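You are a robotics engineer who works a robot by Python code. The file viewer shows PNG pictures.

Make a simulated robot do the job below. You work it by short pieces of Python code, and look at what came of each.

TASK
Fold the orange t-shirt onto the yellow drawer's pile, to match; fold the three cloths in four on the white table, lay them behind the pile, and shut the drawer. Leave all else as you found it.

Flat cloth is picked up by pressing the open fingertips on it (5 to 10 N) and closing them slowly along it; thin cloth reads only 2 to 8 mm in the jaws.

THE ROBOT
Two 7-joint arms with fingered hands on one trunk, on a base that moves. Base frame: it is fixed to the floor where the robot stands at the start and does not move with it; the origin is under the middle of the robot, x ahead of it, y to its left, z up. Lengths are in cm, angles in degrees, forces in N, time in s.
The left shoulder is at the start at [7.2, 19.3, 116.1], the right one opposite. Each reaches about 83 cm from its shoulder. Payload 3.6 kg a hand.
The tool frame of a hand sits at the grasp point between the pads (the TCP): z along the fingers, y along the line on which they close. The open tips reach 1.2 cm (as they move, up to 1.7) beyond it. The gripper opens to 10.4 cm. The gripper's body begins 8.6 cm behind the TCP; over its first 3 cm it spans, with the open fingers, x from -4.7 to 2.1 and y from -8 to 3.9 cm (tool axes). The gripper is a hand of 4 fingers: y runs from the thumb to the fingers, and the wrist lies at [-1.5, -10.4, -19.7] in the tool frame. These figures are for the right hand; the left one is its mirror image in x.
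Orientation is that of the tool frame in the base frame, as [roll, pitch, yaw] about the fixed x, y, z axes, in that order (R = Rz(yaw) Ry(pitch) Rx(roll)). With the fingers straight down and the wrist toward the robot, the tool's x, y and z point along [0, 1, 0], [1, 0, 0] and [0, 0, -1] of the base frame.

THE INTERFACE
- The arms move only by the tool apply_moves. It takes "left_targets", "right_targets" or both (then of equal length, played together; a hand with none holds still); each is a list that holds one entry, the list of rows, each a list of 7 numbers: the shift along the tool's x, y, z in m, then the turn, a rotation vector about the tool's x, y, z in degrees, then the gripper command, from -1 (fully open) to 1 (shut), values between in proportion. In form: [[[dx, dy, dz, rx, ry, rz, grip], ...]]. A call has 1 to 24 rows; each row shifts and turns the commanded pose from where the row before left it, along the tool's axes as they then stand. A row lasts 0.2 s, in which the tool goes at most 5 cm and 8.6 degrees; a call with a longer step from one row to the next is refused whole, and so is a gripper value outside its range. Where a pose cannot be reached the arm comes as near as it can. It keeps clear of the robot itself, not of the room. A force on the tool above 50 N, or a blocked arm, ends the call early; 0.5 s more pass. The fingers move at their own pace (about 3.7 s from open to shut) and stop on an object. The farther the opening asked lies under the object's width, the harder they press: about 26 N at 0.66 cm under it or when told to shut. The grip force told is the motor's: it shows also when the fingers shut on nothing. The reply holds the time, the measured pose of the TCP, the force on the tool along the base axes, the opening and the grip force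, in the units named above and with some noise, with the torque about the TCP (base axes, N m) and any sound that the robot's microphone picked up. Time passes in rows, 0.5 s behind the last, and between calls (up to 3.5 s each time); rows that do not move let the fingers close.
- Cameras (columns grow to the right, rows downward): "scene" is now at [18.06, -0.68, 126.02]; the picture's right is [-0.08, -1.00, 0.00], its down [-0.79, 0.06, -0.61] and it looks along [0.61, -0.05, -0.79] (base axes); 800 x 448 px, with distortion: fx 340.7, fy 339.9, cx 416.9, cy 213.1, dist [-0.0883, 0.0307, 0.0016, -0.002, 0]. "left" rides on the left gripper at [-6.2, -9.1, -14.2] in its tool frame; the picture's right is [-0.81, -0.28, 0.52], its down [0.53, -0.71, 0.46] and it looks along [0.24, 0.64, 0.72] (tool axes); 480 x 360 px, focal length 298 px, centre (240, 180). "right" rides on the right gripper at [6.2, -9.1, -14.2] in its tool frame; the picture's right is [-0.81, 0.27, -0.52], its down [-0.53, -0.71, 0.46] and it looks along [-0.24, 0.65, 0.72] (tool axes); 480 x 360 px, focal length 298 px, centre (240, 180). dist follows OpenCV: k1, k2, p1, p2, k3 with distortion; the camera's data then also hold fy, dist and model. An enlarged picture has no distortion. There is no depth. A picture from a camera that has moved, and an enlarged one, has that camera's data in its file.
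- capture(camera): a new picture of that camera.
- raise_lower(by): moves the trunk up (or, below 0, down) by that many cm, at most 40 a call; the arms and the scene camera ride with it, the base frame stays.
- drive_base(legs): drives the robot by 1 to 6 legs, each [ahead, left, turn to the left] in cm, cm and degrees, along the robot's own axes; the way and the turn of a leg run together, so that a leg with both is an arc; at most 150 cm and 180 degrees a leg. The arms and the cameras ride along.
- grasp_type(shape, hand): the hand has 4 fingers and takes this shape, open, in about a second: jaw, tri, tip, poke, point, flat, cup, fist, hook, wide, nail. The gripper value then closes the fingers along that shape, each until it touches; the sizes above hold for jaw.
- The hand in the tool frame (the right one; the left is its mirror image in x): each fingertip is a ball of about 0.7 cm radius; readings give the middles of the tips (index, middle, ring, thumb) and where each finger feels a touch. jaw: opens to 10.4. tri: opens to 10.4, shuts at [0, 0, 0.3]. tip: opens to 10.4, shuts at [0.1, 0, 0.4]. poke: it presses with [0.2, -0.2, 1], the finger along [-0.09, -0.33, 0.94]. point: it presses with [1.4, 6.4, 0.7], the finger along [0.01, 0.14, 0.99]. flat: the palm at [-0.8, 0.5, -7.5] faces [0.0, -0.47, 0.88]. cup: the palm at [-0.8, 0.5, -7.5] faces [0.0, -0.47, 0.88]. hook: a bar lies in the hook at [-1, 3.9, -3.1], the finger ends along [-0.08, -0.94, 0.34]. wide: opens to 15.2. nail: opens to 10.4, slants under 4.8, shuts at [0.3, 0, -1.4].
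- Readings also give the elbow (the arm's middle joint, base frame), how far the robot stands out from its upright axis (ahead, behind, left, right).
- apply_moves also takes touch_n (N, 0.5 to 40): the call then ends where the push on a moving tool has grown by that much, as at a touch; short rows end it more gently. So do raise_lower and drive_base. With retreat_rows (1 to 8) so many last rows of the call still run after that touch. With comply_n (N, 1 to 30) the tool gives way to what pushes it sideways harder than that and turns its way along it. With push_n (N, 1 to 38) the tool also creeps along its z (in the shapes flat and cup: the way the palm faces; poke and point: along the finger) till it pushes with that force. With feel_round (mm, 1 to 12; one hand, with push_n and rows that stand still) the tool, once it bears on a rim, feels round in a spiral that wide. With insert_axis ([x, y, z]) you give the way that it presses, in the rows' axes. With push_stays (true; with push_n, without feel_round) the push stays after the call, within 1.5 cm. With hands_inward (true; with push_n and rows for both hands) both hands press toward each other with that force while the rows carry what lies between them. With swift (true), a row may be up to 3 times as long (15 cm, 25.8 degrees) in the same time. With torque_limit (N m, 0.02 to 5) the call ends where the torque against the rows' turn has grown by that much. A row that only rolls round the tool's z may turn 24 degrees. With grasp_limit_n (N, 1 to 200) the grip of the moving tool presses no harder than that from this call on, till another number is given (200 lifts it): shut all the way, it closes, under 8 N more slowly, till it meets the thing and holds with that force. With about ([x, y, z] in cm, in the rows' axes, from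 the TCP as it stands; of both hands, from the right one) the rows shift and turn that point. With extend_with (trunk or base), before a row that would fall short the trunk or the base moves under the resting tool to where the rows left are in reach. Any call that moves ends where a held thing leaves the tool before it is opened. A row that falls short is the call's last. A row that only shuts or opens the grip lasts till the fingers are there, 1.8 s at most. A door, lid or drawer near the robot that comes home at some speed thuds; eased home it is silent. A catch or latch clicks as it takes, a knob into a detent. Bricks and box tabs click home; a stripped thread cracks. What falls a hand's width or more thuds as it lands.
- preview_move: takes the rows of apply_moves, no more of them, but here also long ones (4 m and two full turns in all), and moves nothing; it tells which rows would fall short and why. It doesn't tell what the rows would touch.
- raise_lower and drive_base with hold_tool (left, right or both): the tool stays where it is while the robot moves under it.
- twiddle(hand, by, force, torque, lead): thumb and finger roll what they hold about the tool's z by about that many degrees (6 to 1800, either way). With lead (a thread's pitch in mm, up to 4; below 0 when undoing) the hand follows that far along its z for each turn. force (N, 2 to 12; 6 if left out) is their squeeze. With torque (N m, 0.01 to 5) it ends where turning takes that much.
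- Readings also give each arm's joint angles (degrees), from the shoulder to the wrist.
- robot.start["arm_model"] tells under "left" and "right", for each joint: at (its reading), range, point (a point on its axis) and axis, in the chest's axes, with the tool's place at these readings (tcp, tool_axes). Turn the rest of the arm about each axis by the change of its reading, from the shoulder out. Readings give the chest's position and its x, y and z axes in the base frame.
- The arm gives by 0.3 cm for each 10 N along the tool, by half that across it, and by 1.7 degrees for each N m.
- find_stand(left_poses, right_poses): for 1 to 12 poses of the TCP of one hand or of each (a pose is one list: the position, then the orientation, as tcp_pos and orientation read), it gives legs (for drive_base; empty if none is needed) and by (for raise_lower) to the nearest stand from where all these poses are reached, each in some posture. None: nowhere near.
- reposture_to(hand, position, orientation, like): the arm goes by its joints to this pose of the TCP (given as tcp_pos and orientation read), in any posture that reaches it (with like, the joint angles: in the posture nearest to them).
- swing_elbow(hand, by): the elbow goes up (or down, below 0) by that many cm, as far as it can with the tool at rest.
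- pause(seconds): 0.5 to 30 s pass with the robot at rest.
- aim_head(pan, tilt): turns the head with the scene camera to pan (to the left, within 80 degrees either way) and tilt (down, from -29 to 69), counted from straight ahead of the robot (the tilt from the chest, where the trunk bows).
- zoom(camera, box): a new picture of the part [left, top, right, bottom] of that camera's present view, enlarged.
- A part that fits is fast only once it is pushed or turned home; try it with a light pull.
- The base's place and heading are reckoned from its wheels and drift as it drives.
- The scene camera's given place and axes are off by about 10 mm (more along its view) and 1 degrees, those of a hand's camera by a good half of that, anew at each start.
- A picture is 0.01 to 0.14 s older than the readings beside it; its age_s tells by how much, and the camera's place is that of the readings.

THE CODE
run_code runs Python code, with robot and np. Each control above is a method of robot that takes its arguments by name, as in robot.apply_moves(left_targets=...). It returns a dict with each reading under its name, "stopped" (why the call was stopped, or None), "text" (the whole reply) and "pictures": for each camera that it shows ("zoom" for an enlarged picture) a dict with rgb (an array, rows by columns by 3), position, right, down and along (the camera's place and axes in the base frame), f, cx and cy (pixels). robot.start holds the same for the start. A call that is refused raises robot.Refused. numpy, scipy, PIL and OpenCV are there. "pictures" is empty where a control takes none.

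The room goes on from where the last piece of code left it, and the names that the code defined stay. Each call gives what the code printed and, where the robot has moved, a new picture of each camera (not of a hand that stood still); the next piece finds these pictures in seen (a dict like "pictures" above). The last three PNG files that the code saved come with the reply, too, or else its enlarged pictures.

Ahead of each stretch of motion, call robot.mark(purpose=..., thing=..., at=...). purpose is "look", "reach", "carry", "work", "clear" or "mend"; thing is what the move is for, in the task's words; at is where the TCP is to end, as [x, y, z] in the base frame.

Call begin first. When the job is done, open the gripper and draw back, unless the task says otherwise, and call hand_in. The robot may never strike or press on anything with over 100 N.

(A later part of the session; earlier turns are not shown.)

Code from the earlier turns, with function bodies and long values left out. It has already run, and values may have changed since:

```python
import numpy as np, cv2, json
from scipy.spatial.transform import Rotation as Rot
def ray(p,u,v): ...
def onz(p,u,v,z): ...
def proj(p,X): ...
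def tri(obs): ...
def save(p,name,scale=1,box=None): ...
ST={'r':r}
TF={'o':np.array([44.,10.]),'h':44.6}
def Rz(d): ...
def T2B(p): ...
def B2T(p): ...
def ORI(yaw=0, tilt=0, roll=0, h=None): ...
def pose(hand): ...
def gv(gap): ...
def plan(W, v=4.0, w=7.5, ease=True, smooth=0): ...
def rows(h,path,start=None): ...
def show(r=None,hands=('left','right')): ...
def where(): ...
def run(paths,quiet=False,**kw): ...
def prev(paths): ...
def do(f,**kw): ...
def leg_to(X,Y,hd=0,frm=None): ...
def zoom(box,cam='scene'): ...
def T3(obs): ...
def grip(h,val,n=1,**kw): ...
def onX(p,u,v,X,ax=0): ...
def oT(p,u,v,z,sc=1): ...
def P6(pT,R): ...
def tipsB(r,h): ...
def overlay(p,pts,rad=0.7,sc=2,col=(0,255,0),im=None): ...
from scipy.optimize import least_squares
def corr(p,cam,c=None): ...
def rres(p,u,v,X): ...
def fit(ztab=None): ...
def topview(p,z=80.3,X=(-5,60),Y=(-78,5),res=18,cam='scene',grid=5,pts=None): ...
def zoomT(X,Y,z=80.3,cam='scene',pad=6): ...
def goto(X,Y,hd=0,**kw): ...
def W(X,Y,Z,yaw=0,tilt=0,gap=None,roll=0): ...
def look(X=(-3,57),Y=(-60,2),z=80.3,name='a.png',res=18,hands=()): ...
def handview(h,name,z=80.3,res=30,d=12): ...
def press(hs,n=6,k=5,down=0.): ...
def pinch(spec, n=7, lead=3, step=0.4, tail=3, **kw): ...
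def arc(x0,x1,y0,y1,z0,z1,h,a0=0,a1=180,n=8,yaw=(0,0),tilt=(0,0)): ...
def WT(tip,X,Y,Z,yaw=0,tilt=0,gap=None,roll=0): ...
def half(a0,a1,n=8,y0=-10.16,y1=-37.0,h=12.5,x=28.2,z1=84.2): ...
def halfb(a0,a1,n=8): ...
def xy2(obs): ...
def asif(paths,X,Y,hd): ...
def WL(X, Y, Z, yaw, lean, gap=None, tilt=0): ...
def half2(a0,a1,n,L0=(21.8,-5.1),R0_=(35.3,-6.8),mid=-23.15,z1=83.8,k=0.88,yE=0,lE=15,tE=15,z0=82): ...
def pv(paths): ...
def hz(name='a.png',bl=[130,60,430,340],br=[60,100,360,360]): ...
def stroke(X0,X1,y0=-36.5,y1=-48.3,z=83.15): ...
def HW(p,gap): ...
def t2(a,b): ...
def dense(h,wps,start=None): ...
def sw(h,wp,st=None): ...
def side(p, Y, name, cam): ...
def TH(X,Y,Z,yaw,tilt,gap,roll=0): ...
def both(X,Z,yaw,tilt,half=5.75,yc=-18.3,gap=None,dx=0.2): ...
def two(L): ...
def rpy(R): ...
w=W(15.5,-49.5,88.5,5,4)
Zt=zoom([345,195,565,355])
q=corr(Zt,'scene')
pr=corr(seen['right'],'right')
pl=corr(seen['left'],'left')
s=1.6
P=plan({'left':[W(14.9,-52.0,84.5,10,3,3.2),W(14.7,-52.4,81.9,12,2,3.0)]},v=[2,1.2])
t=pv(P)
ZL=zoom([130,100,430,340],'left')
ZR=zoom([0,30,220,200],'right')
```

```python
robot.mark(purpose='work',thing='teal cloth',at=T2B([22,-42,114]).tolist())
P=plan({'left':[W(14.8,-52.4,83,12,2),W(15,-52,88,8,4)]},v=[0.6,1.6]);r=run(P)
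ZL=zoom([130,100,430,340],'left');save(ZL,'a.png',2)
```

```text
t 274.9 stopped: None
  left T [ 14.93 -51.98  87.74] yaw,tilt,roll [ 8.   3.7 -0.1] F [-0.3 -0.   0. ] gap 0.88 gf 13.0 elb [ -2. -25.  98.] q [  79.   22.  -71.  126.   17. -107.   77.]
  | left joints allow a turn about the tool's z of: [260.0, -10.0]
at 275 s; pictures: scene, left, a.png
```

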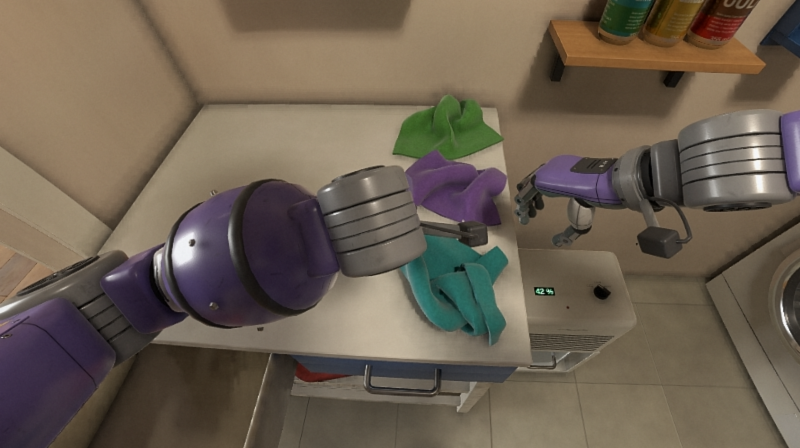

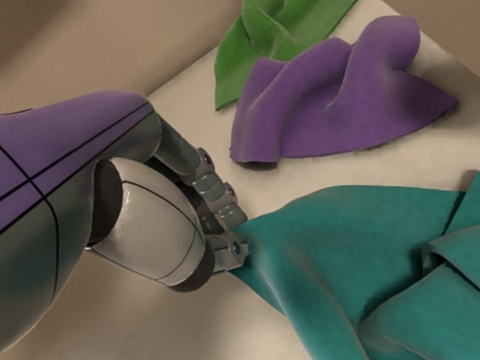

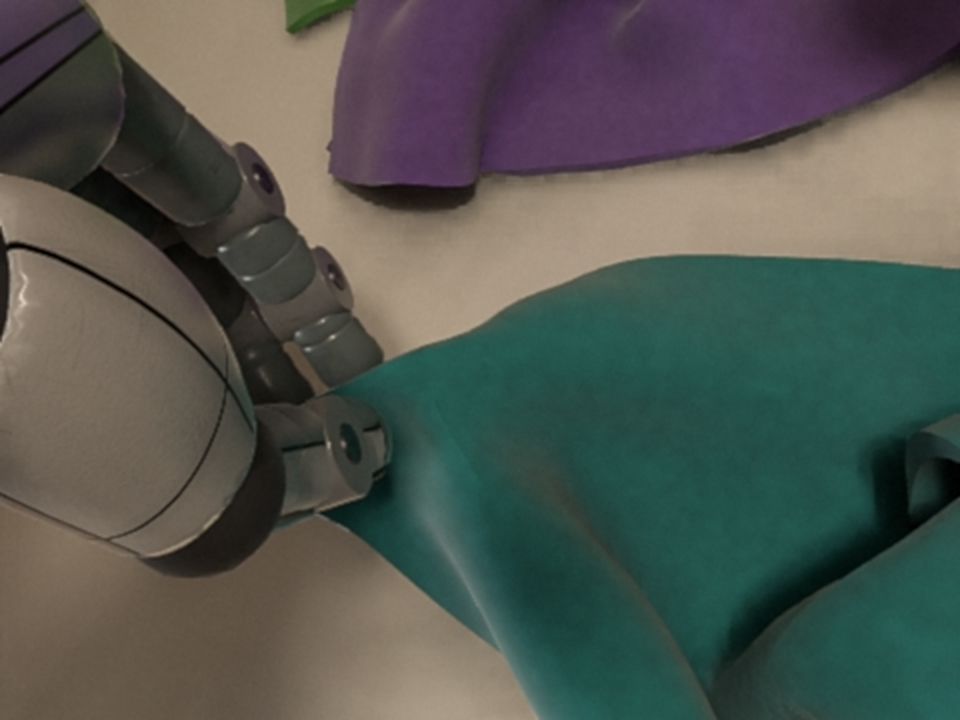

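```python
wl=[W(17,-47,100,-5,14),W(23,-38,115,-20,35)]
print(sw('left',wl))
P=plan({'left':wl},v=3.5,smooth=1);t=pv(P);print(t)
if 'short' not in t: r=run(P)
ZL=zoom([150,0,600,330]);save(ZL,'a.png',1.6)
```

```text
[27.7, 31.7]
every row is in reach
t 277.7 stopped: None
  left T [ 22.99 -37.95 115.07] yaw,tilt,roll [-19.7  35.   -0. ] F [-0.6  0.3 -0.4] gap 0.9 gf 13.3 elb [-10. -11. 110.] q [ 91.  56. -37. 128.  54. -63.  37.]
  | left joints allow a turn about the tool's z of: [210.0, -120.0]
at 278 s; pictures: scene, left, a.png
```

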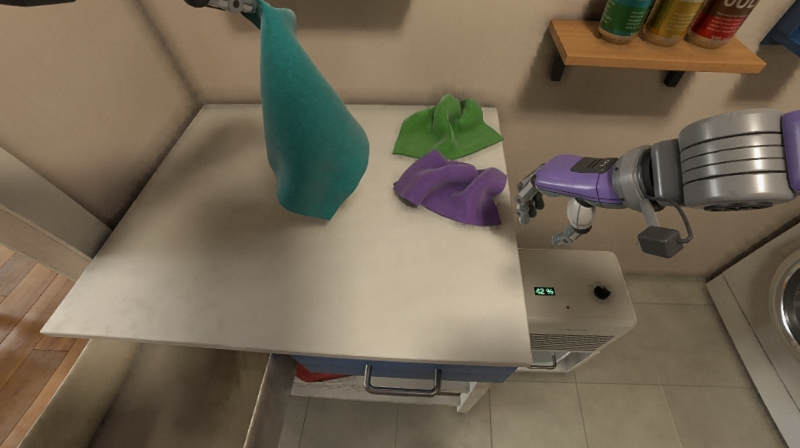

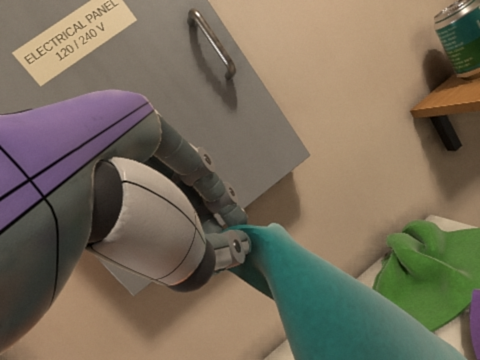

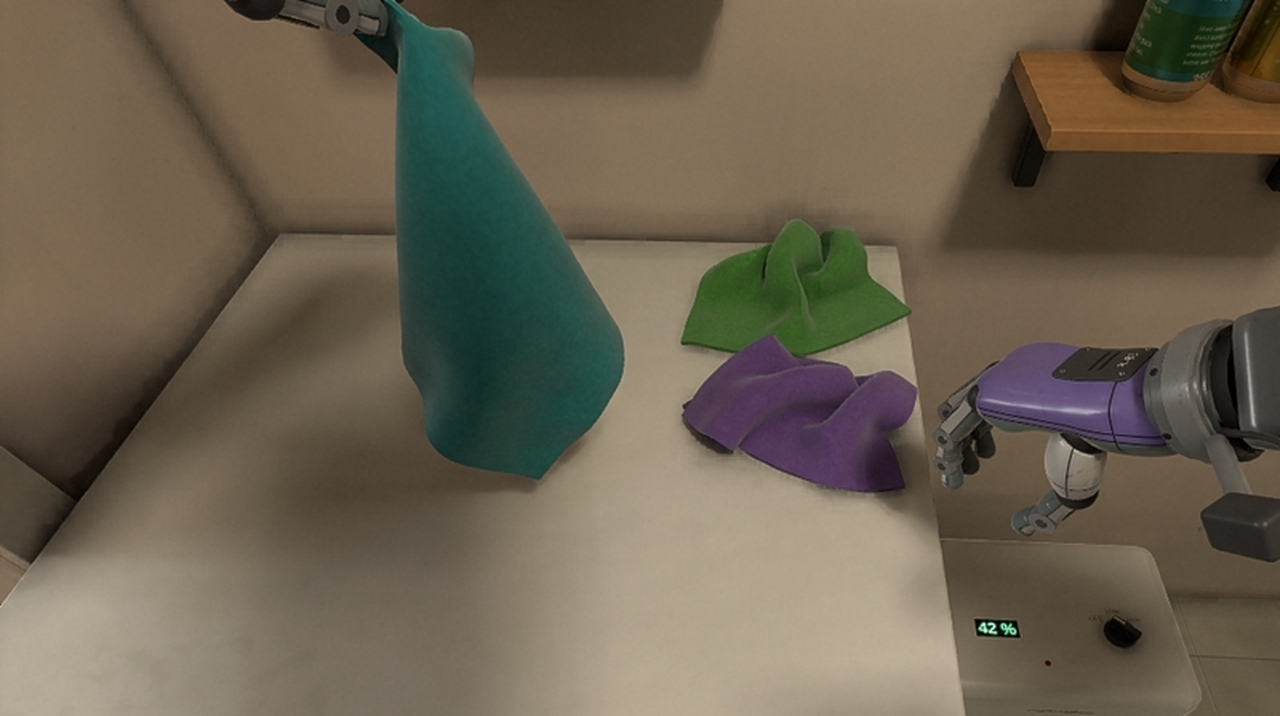

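```python
pr=robot.capture(camera='right')['pictures']['right'];save(pr,'a.png',2.4)
pl=robot.capture(camera='left')['pictures']['left']
Z=zoom([230,0,420,240]);save(Z,'b.png',1.8)
```

```text
at 282 s; pictures: a.png, b.png
```

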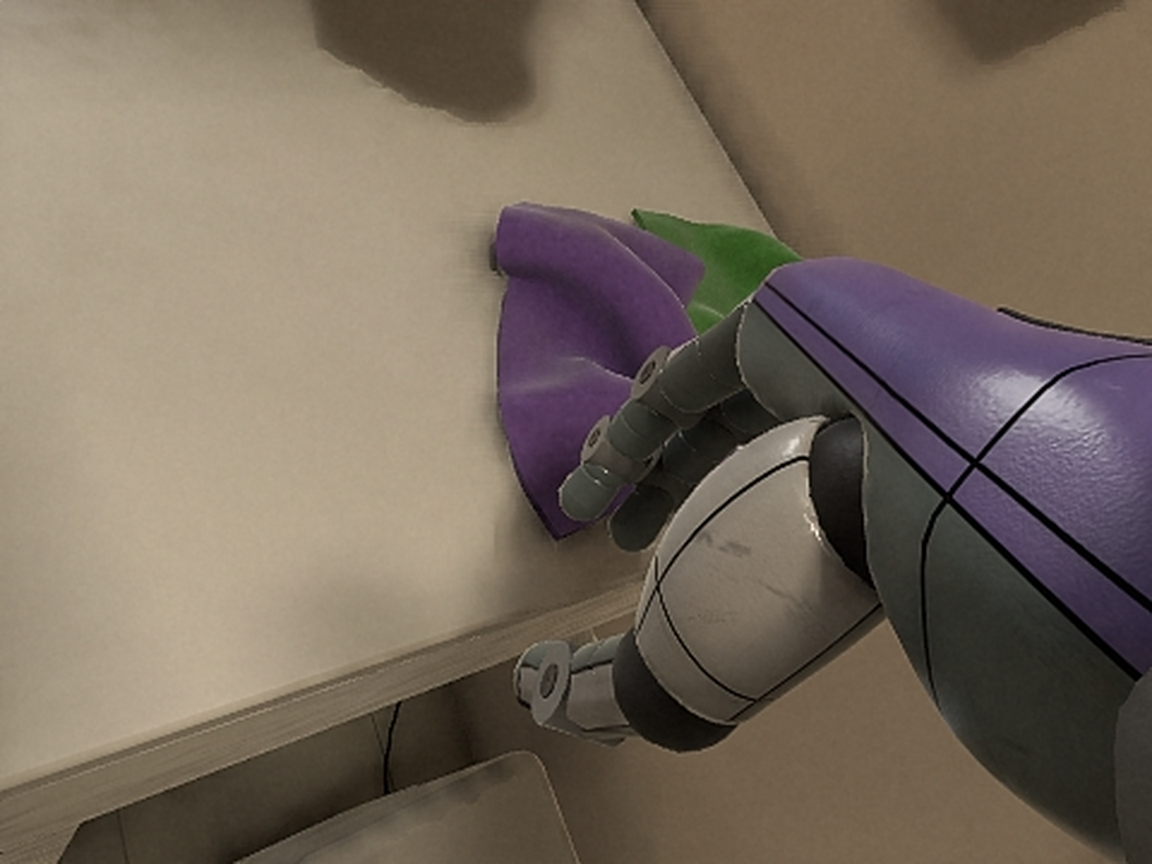

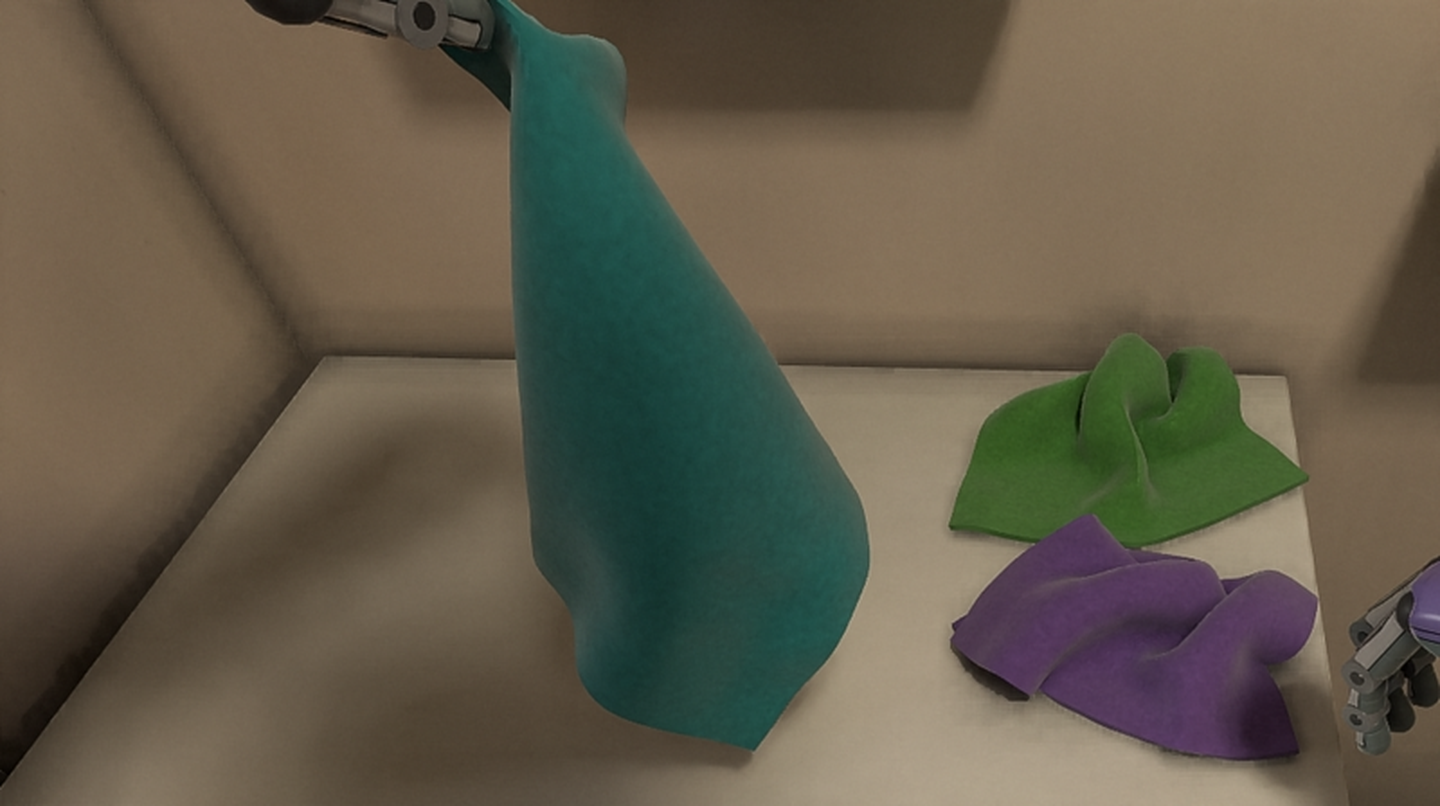

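```python
robot.mark(purpose='work',thing='teal cloth',at=T2B([12.5,-19,84]).tolist())
wl=[W(32,-43,115.5,-70,25),W(26,-37,109.5,-70,22),W(19,-28.5,98,-62,14),W(14,-22,88,-45,6),W(11.5,-19,83.6,-30,0)]
print(sw('left',wl))
P=plan({'left':wl},v=[3,3,3,2.6,2],smooth=1);print(len(P['left']));t=pv(P);print(t)
if 'short' not in t: r=run(P)
Za=look((0,50),(-55,-5),80.3,'a.png',18,hands=['left'])
```

```text
[54.7, 49.8, 44.3, 41.0, 39.5]
26
Traceback (most recent call last):
  File "code105", line 4, in <module>
    P=plan({'left':wl},v=[3,3,3,2.6,2],smooth=1);print(len(P['left']));t=pv(P);print(t)
                                                                         ~~^^^
  File "code52", line 11, in pv
    t=robot.preview_move(**{h+'_targets':[RW[h]] for h in RW})['text']
      ~~~~~~~~~~~~~~~~~~^^^^^^^^^^^^^^^^^^^^^^^^^^^^^^^^^^^^^^
Refused: the rows must be a list of 1 to 24 entries
at 282 s; pictures: none, as the robot has not moved
```

```python
def pv(paths):
    N=len(next(iter(paths.values())))
    ix=np.unique(np.linspace(0,N-1,min(N,24)).round().astype(int))
    RW={h:rows(h,[p[i] for i in ix]) for h,p in paths.items()}
    t=robot.preview_move(**{h+'_targets':[RW[h]] for h in RW})['text']
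    return '\n'.join(l[:260] for l in t.split('\n') if 'fingertips' not in l)
def go(A,**kw):
    pk={k:kw.pop(k) for k in ['v','w','ease','smooth'] if k in kw}
    P=plan(A,**pk);t=pv(P)
    if 'short' in t: print('NOT RUN',len(next(iter(P.values()))),t,{h:sw(h,A[h]) for h in A});return None
    return run(P,**kw)
r=go({'left':wl},v=[3.5,3.2,3.2,2.8,2],w=8.2,smooth=1)
Za=look((0,50),(-55,-5),80.3,'a.png',18,hands=['left'])
```

```text
t 287.6 stopped: None
  left T [ 11.49 -18.94  83.56] yaw,tilt,roll [-30.3   0.1   0.1] F [-0.3 -0.   0.1] gap 0.86 gf 12.9 elb [-24.  -7. 111.] q [ 52.  81. -41. 109.  88. -40. -20.]
  | left joints allow a turn about the tool's z of: [170.0, -160.0]
at 288 s; pictures: scene, left, a.png
```

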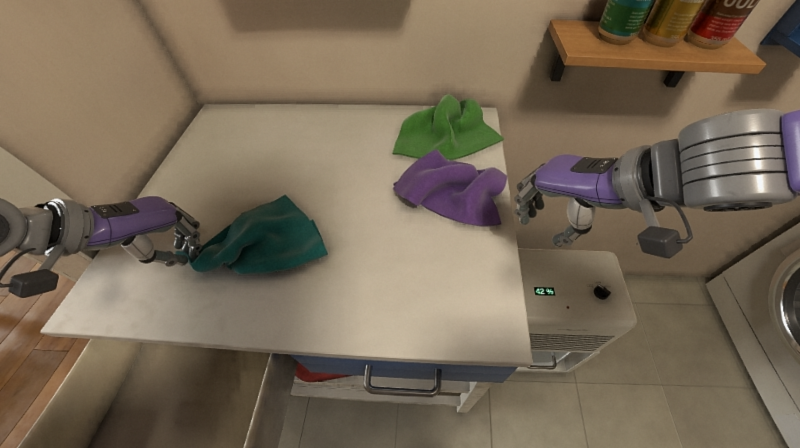

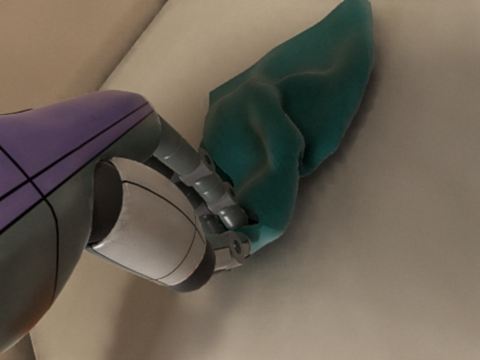

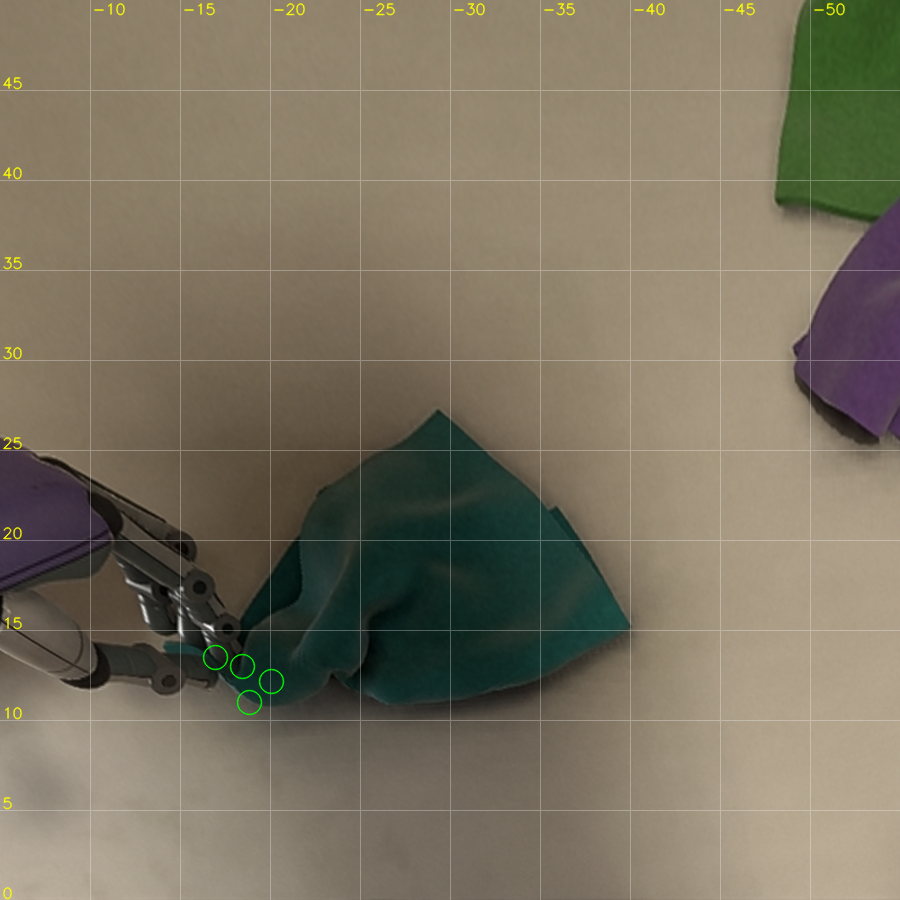

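```python
Z=zoom([170,180,350,290]);save(Z,'a.png',1.8)
ZL=zoom([170,0,400,270],'left');save(ZL,'b.png',2.6)
```

```text
at 288 s; pictures: a.png, b.png
```

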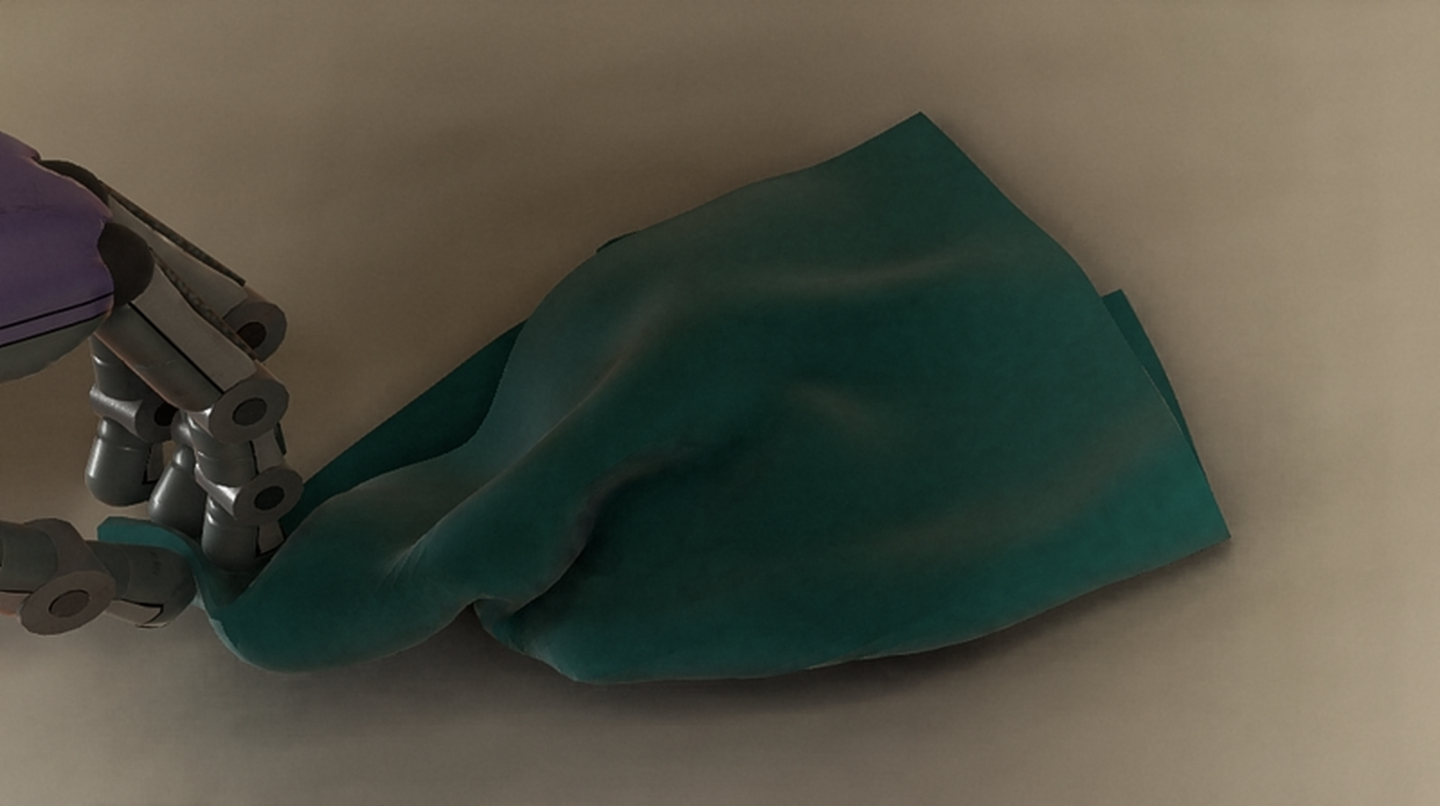

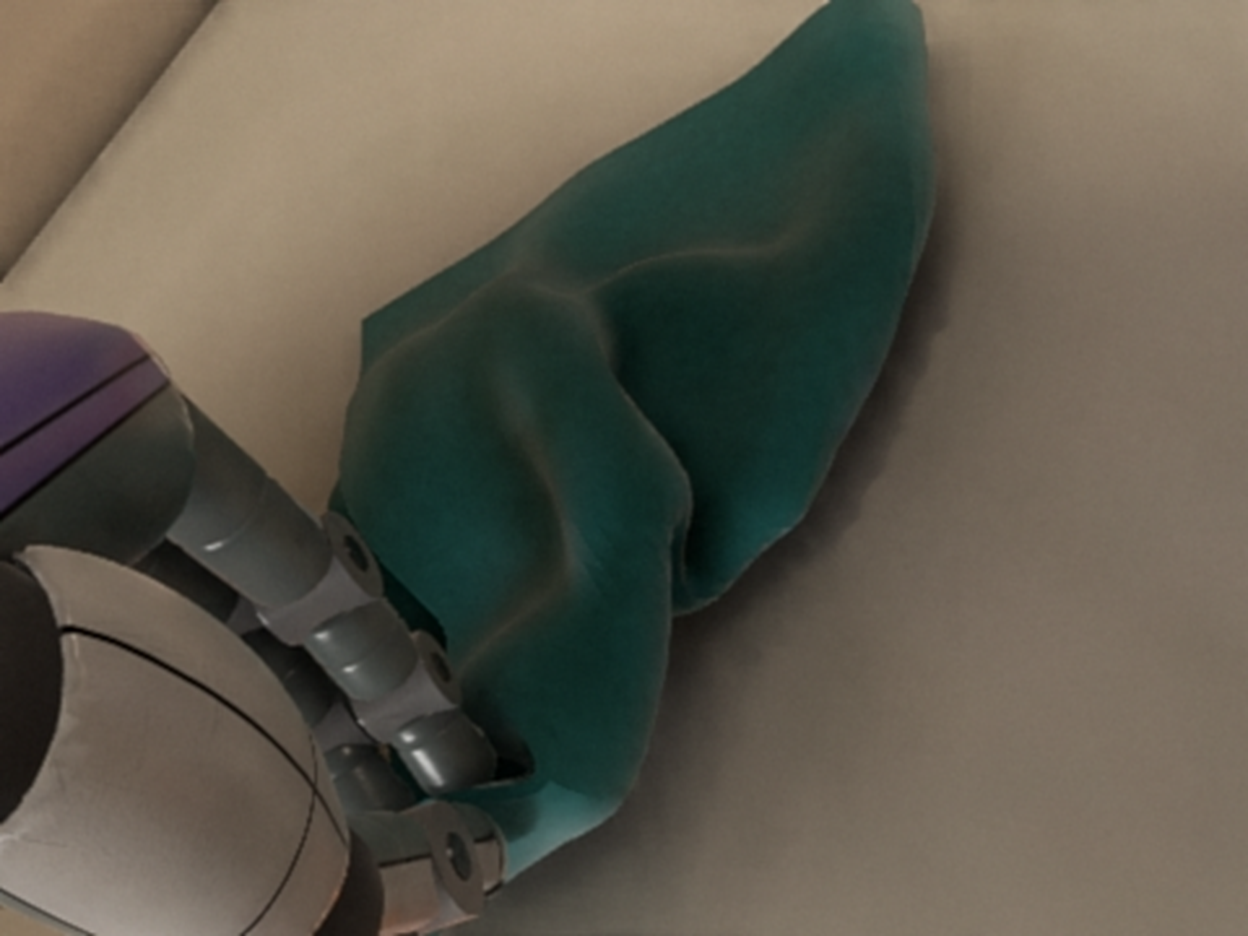

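```python
robot.mark(purpose='reach',thing='teal cloth',at=T2B([24.2,-29.4,81.7]).tolist())
r=go({'right':[W(17,-50,90,44,2,3.2),W(23,-32,88.5,42,2,3.0),W(24.1,-29.6,85,40,2,3.0)]},v=[4.5,3.5,2],smooth=1)
p=handview('right','a.png',z=80.6,res=30,d=11)
```

```text
NOT RUN 14 right hand would fall short: row 7, 8, 9, 10, 11, 12, 13, 14 (row 7: joint 1, 2 at its end (1 is at the shoulder); short by 3.8 cm and 1.0 degrees; another posture of the arm reaches the last pose; with extend_with the robot looks for a place from which the ro {'right': [34.3, 50.1, 53.2]}
at 288 s; pictures: scene, a.png
```

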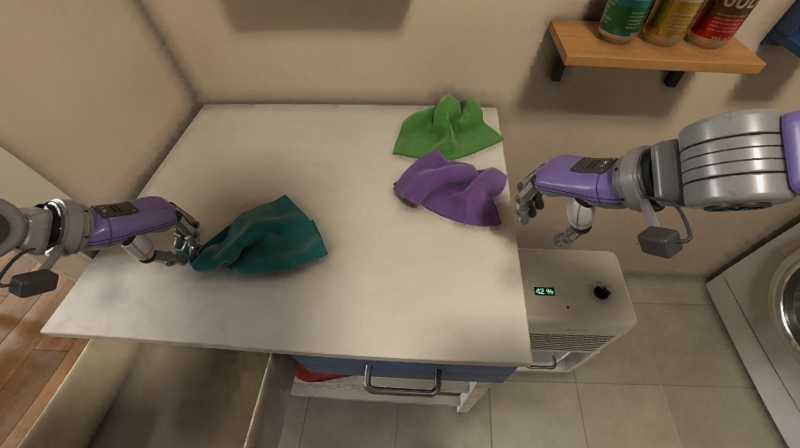

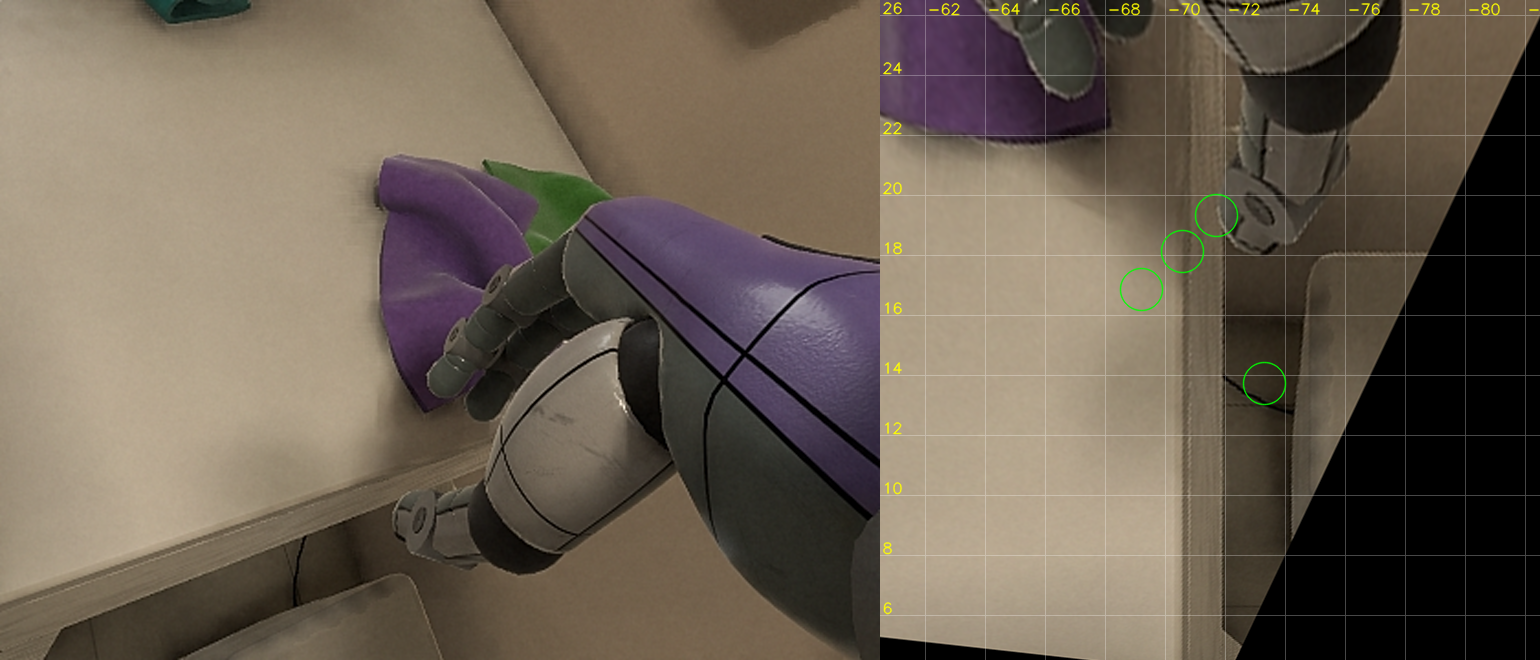

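```python
AM=robot.start['arm_model']
print(json.dumps(AM['right'])[:1500])
```

```text
{"at": [62.65, 24.33, -25.78, 110.06, 20.38, -95.68, 31.08], "range": [[-66.0, 170.0], [-23.0, 147.0], [-147.0, 147.0], [2.0, 144.0], [-164.0, 164.0], [-115.0, 115.0], [-172.0, 172.0]], "point": [[2.0, -12.46, 0.0], [2.0, -19.26, 0.0], [9.58, -23.12, -3.92], [28.92, -30.96, -10.97], [34.11, -26.96, -3.87], [39.22, -16.9, 12.15], [44.23, -16.9, 9.88]], "axis": [[0.0, -1.0, 0.0], [-0.4594, 0.0, -0.8882], [0.8094, -0.4119, -0.4187], [-0.1296, -0.8205, 0.5568], [0.2606, 0.5136, 0.8175], [0.2117, -0.8566, 0.4706], [0.9115, -0.0007, -0.4112]], "slides": [false, false, false, false, false, false, false], "tcp": [57.85, -15.41, -0.13], "tool_axes": [[0.0007, 1.0, -0.0001], [0.877, -0.0006, 0.4805], [0.4805, -0.0004, -0.877]]}
at 288 s; pictures: none, as the robot has not moved
```

```python
def FK(h,q,full=False):
    m=AM[h];R=np.eye(3);t=np.zeros(3);pts=[]
    for i in range(7):
        a=np.array(m['axis'][i]);p=np.array(m['point'][i]);pts.append(R@p+t)
        Ri=Rot.from_rotvec(a/np.linalg.norm(a)*np.radians(q[i]-m['at'][i])).as_matrix()
        t=R@(p-Ri@p)+t;R=R@Ri
    C=np.array(ST['r']['chest axes']).T;c=np.array(ST['r']['chest position'])
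    P=C@(R@np.array(m['tcp'])+t)+c;RR=C@R@np.array(m['tool_axes']).T
    return (P,RR,[C@p+c for p in pts]) if full else (P,RR)
def IK(h,w,q0,wt=0.02):
    rg=np.array(AM[h]['range'])
    def f(q):
        P,R=FK(h,q);return np.r_[P-w[0],np.degrees(Rot.from_matrix(R.T@w[1]).as_rotvec())*0.5,wt*(q-q0)]
    s=least_squares(f,np.clip(q0,rg[:,0]+1.1,rg[:,1]-1.1),bounds=(rg[:,0]+1,rg[:,1]-1));return s.x,np.linalg.norm(s.fun[:6])
def jq(h): return np.array(ST['r'][h+'_joint angles'])
def jpath(h,q1,n=8):
    for u in np.linspace(0,1,n+1):
        P,R,pts=FK(h,jq(h)*(1-u)+q1*u,True);print(np.round(B2T(P),1),'z',np.round(Rz(-TF['h'])@R[:,2],2),'elb',np.round(B2T(pts[3])))
print(B2T(FK('right',jq('right'))[0]),B2T(FK('left',jq('left'))[0]))
w=W(23.3,-31,89,42,2)
q1,e=IK('right',w,np.array([90,35,-50,70,50,-60,30.]));print(np.round(q1),e);jpath('right',q1)
```

```text
[ 15.57 -71.52  89.53] [ 11.47 -19.01  83.52]
[ 92.  -4. -70.  76.  35. -71.  38.] 0.04939488247284539
[ 15.6 -71.5  89.5] z [ 0.03  0.02 -1.  ] elb [  -3. -101.  126.]
[ 21.4 -81.1  89.9] z [ 0.13  0.02 -0.99] elb [  -9. -105.  121.]
[ 23.5 -86.8  87. ] z [ 0.15  0.06 -0.99] elb [ -12. -106.  114.]
[ 24.8 -86.3  81.9] z [ 0.11  0.16 -0.98] elb [ -13. -105.  106.]
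[ 26.5 -79.2  77.2] z [ 0.04  0.27 -0.96] elb [ -10. -100.   99.]
[ 28.2 -67.3  75.7] z [-0.06  0.34 -0.94] elb [ -4. -93.  95.]
[ 28.5 -53.6  78. ] z [-0.13  0.32 -0.94] elb [  2. -85.  94.]
[ 26.8 -40.9  82.9] z [-0.12  0.2  -0.97] elb [  6. -76.  98.]
[ 23.3 -31.   89. ] z [ 0.03  0.02 -1.  ] elb [  8. -67. 103.]
at 288 s; pictures: none, as the robot has not moved
```

```python
r=do(robot.swing_elbow,hand='right',by=-22);show(r,['right'])
r=go({'right':[W(17,-50,90,44,2,3.2),W(23,-32,88.5,42,2,3.0),W(24.1,-29.6,85,40,2,3.0)]},v=[4.5,3.5,2],smooth=1)
p=handview('right','a.png',z=80.6,res=30,d=11)
```

```text
t 289.3 stopped: None
  right T [ 15.52 -71.52  89.5 ] yaw,tilt,roll [44.9  2.1 -0.2] F [ 0.4 -0.3  0.3] gap 3.66 gf 0.0 elb [  -6. -104.  115.] q [-62. 101.  74. 134.  60. -42.  29.]
  | right hand out of reach, approached as far as the arm can: row 1
NOT RUN 14 right hand would fall short: row 7, 8, 9, 10, 11, 12, 13, 14 (row 7: joint 1, 2 at its end (1 is at the shoulder); short by 3.8 cm and 1.0 degrees; another posture of the arm reaches the last pose; with extend_with the robot looks for a place from which the ro {'right': [34.3, 50.1, 53.2]}
at 289 s; pictures: scene, a.png
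```

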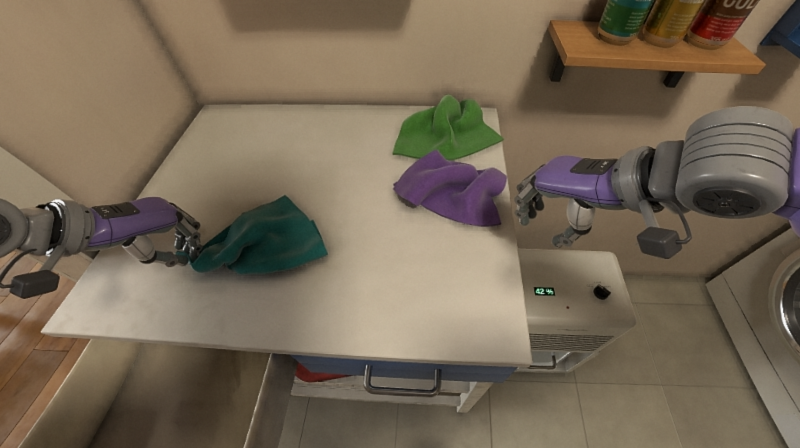

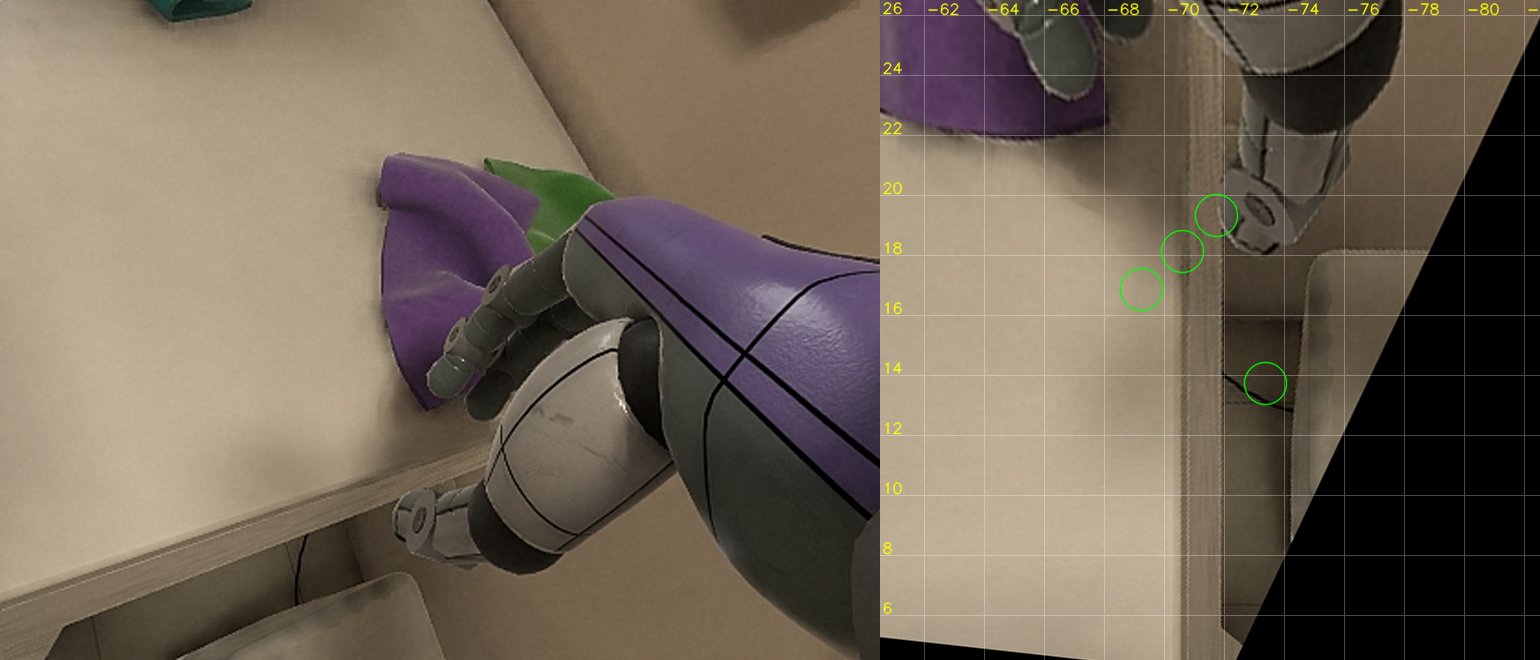

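```python
def jstat(h,q1,q0=None):
    q0=jq(h) if q0 is None else q0
    Ps=np.array([B2T(FK(h,q0*(1-u)+q1*u)[0]) for u in np.linspace(0,1,15)])
    a,b=Ps[0],Ps[-1];d=(b-a)/max(np.linalg.norm(b-a),1e-6);dev=np.linalg.norm(np.cross(Ps-a,d),axis=1).max()
    return Ps[:,2].min(),Ps[:,2].max(),Ps[:,0].max(),Ps[:,1].min(),dev
rng=np.random.default_rng(0);res=[]
for tg_ in [(23.3,-31,90,42,2),(17,-50,92,44,2),(20,-42,93,44,2),(10,-66,92,45,2),(14,-60,94,45,10)]:
    w=W(*tg_);seenq=[]
    for k in range(40):
        q0=np.array([rng.uniform(-60,160),rng.uniform(-20,140),rng.uniform(-140,140),90,rng.uniform(-100,140),rng.uniform(-100,20),rng.uniform(-80,100)])
        q1,e=IK('right',w,q0,0.003)
        if e<0.2 and q1[1]<88 and not any(np.abs(q1-a).max()<12 for a in seenq):
            seenq.append(q1);res.append((tg_,np.round(q1),np.round(jstat('right',q1),1),np.round(B2T(FK('right',q1,True)[2][3]))))
for a in sorted(res,key=lambda a:a[2][4])[:25]: print(*a)
```

```text
(17, -50, 92, 44, 2) [ 128.   33. -110.  123.   50.  -54.   70.] [ 87.6  92.4  18.4 -81.    3.2] [ 10. -87. 120.]
(14, -60, 94, 45, 10) [105.  62. -87. 142.  43. -57.  54.] [ 89.4  94.   16.1 -78.6   3.5] [  1. -99. 112.]
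(14, -60, 94, 45, 10) [ 88.  60. -69. 142.  45. -63.  46.] [ 89.4  94.   16.  -79.5   3.7] [  0. -99. 108.]
(17, -50, 92, 44, 2) [104.  36. -84. 123.  48. -69.  55.] [ 85.9  92.   18.3 -83.4   4.2] [  9. -88. 110.]
(14, -60, 94, 45, 10) [ 61.  48. -37. 142.  45. -78.  31.] [ 88.8  94.   16.  -82.5   4.6] [ -2. -96.  99.]
(17, -50, 92, 44, 2) [ 91.  33. -69. 123.  44. -79.  46.] [ 84.5  92.   18.3 -85.1   5.2] [  8. -87. 104.]
(14, -60, 94, 45, 10) [ 49.  31. -21. 142.  41. -92.  15.] [ 86.9  94.   16.1 -86.4   6. ] [ -5. -89.  92.]
(17, -50, 92, 44, 2) [ 78.  27. -55. 123.  39. -87.  36.] [ 82.9  92.   18.2 -87.6   6.3] [  6. -85.  99.]
(20, -42, 93, 44, 2) [108.  20. -85. 106.  50. -69.  54.] [ 83.1  93.   21.7 -86.6   8.2] [ 12. -80. 111.]
(14, -60, 94, 45, 10) [  42.   -2.   -3.  142.   25. -112.  -15.] [ 83.3  94.   16.5 -94.2   9.7] [ -9. -73.  87.]
(20, -42, 93, 44, 2) [ 82.  11. -55. 106.  34. -88.  32.] [ 78.6  93.   21.9 -92.   11.3] [  7. -76.  99.]
(17, -50, 92, 44, 2) [  53.   -3.  -24.  123.   14. -107.   -1.] [ 77.   92.   17.4 -96.3  11.6] [ -4. -71.  89.]
(23.3, -31, 90, 42, 2) [ 138.  -12. -131.   76.   79.  -30.   72.] [ 79.6  90.   23.3 -86.2  12.5] [  8. -63. 124.]
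(20, -42, 93, 44, 2) [ 71.   1. -41. 106.  23. -96.  18.] [ 75.6  93.   21.6 -95.7  13.4] [  3. -71.  95.]
(17, -50, 92, 44, 2) [  47.  -22.  -13.  123.   -3. -109.  -23.] [  73.9   92.    17.6 -101.    14.8] [ -9. -62.  90.]
(20, -42, 93, 44, 2) [  63.   -9.  -31.  106.   11. -100.    4.] [ 73.1  93.   21.2 -99.   15.6] [ -1. -67.  92.]
(23.3, -31, 90, 42, 2) [110.  -1. -91.  76.  51. -60.  52.] [ 74.8  90.   23.9 -91.9  16.1] [ 11. -68. 111.]
(14, -60, 94, 45, 10) [  42.   -2.   -3.  142. -155.  112.  164.] [ 89.4 106.9  22.2 -76.1  17.8] [ -9. -73.  87.]
(20, -42, 93, 44, 2) [  56.  -22.  -21.  106.   -2. -101.  -11.] [  70.6   93.    20.8 -102.6   17.9] [ -5. -61.  92.]
(23.3, -31, 90, 42, 2) [100.  -2. -78.  76.  42. -68.  44.] [ 72.6  90.   24.6 -94.1  18.1] [ 10. -68. 107.]
(23.3, -31, 90, 42, 2) [ 136.  -10. -128.   76. -104.   33. -110.] [ 88.4 102.   34.4 -93.6  18.7] [  9. -64. 124.]
(17, -50, 92, 44, 2) [ 120.   35. -102.  123. -130.   59. -115.] [ 89.4 107.9  27.1 -80.   19.5] [ 10. -87. 116.]
(23.3, -31, 90, 42, 2) [ 84.  -9. -56.  76.  25. -78.  29.] [ 68.9  90.   25.4 -99.1  21.5] [  6. -65. 100.]
(20, -42, 93, 44, 2) [ 159.   -6. -146.  106. -133.   16.  -65.] [ 89.4 113.6  31.5 -87.8  24.5] [  5. -67. 135.]
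(23.3, -31, 90, 42, 2) [ 70. -22. -34.  76.   3. -83.   9.] [  64.4   90.    25.  -105.3   25.2] [ -0. -60.  97.]
at 289 s; pictures: none, as the robot has not moved
```

```python
w=W(17,-50,94,44,2);q1,e=IK('right',w,np.array([108,40,-90,127,48,-66,58.]));print(np.round(q1),np.round(jstat('right',q1),1))
r=do(robot.reposture_to,hand='right',position=w[0].tolist(),orientation=rpy(w[1]),like=q1.tolist());show(r,['right'])
r=go({'right':[W(23,-32,88.5,42,2,3.0),W(24.1,-29.6,85,40,2,3.0)]},v=[4,2],smooth=1)
p=handview('right','a.png',z=80.6,res=30,d=11)
```

```text
[111.  36. -88. 123.  52. -68.  57.] [ 87.3  94.   18.7 -82.7   3.4]
t 295.1 stopped: None
  right T [ 17.01 -50.03  94.  ] yaw,tilt,roll [44.2  2.2 -0.1] F [ 0.4 -0.6  0.3] gap 3.66 gf 0.1 elb [ 10. -88. 113.] q [112.  36. -88. 123.  52. -68.  57.]
t 297.3 stopped: None
  right T [ 24.14 -29.62  84.88] yaw,tilt,roll [40.1  1.7  0.2] F [ 0.4 -0.6  0.5] gap 3.04 gf 0.0 elb [ 10. -66. 108.] q [104.  -6. -92.  66.  47. -56.  52.]
  | right joints allow a turn about the tool's z of: [50.0, -60.0]
at 297 s; pictures: scene, right, a.png
```

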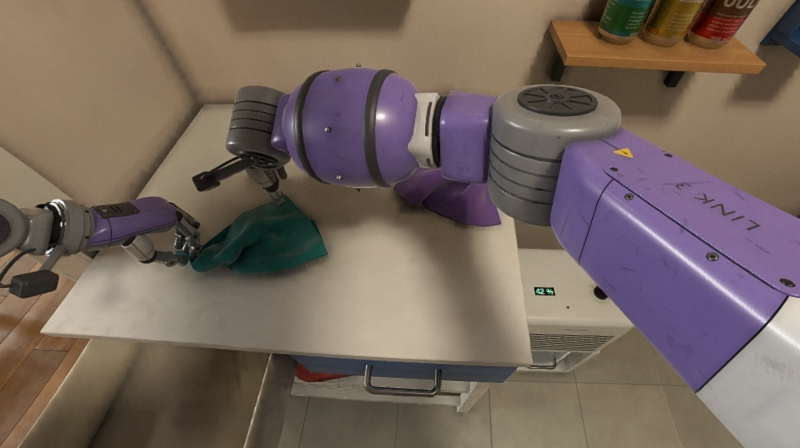

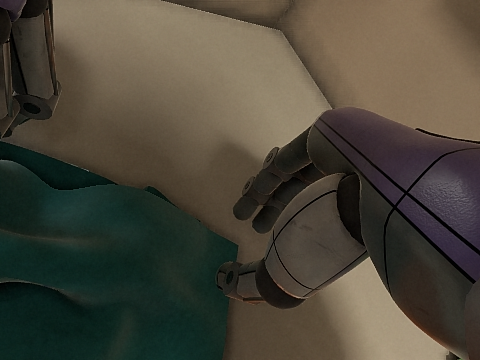

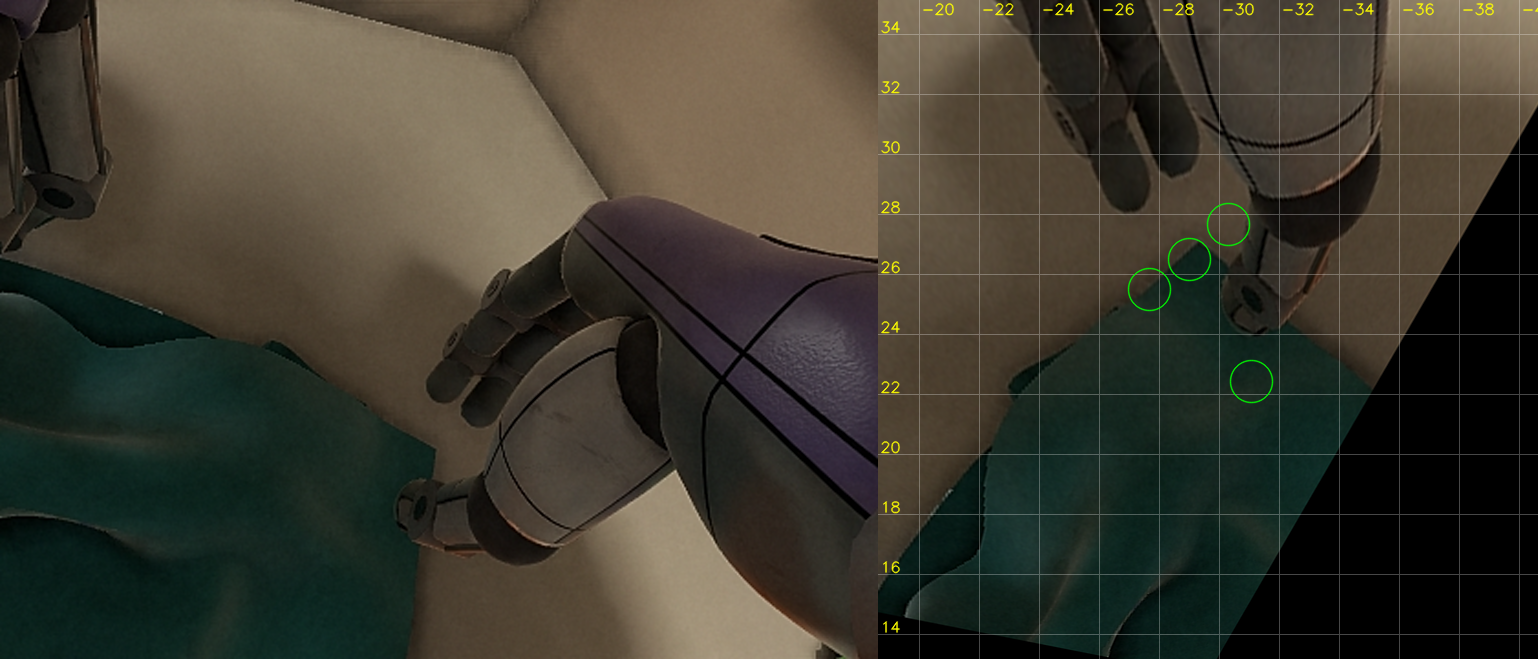

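```python
r=go({'right':[W(23.8,-29.4,81.9,40,2,2.8)]},v=1.3)
r=pinch({'right':(2.8,-0.25)},n=6,lead=4,grasp_limit_n=13)
ZR=zoom([100,130,400,350],'right');save(ZR,'a.png',2)
```

```text
t 298.5 stopped: None
  right T [ 23.75 -29.4   81.89] yaw,tilt,roll [39.6  2.2 -0. ] F [ 0.4 -0.3  0.4] gap 2.88 gf 0.0 elb [  9. -65. 106.] q [100.  -7. -94.  64.  43. -54.  54.]
  | right joints allow a turn about the tool's z of: [40.0, -60.0]
t 301.6 stopped: None
  right T [ 23.45 -29.64  81.3 ] yaw,tilt,roll [39.6  2.6  0. ] F [1.6 0.1 7. ] gap 1.16 gf 12.8 elb [  9. -66. 106.] q [ 99.  -6. -94.  65.  41. -54.  55.]
  | left_mean force: [-0.15, -0.11, -0.05]
  | right_mean force: [0.87, 1.32, 6.96]
  | right joints allow a turn about the tool's z of: [40.0, -60.0]
at 302 s; pictures: scene, right, a.png
```

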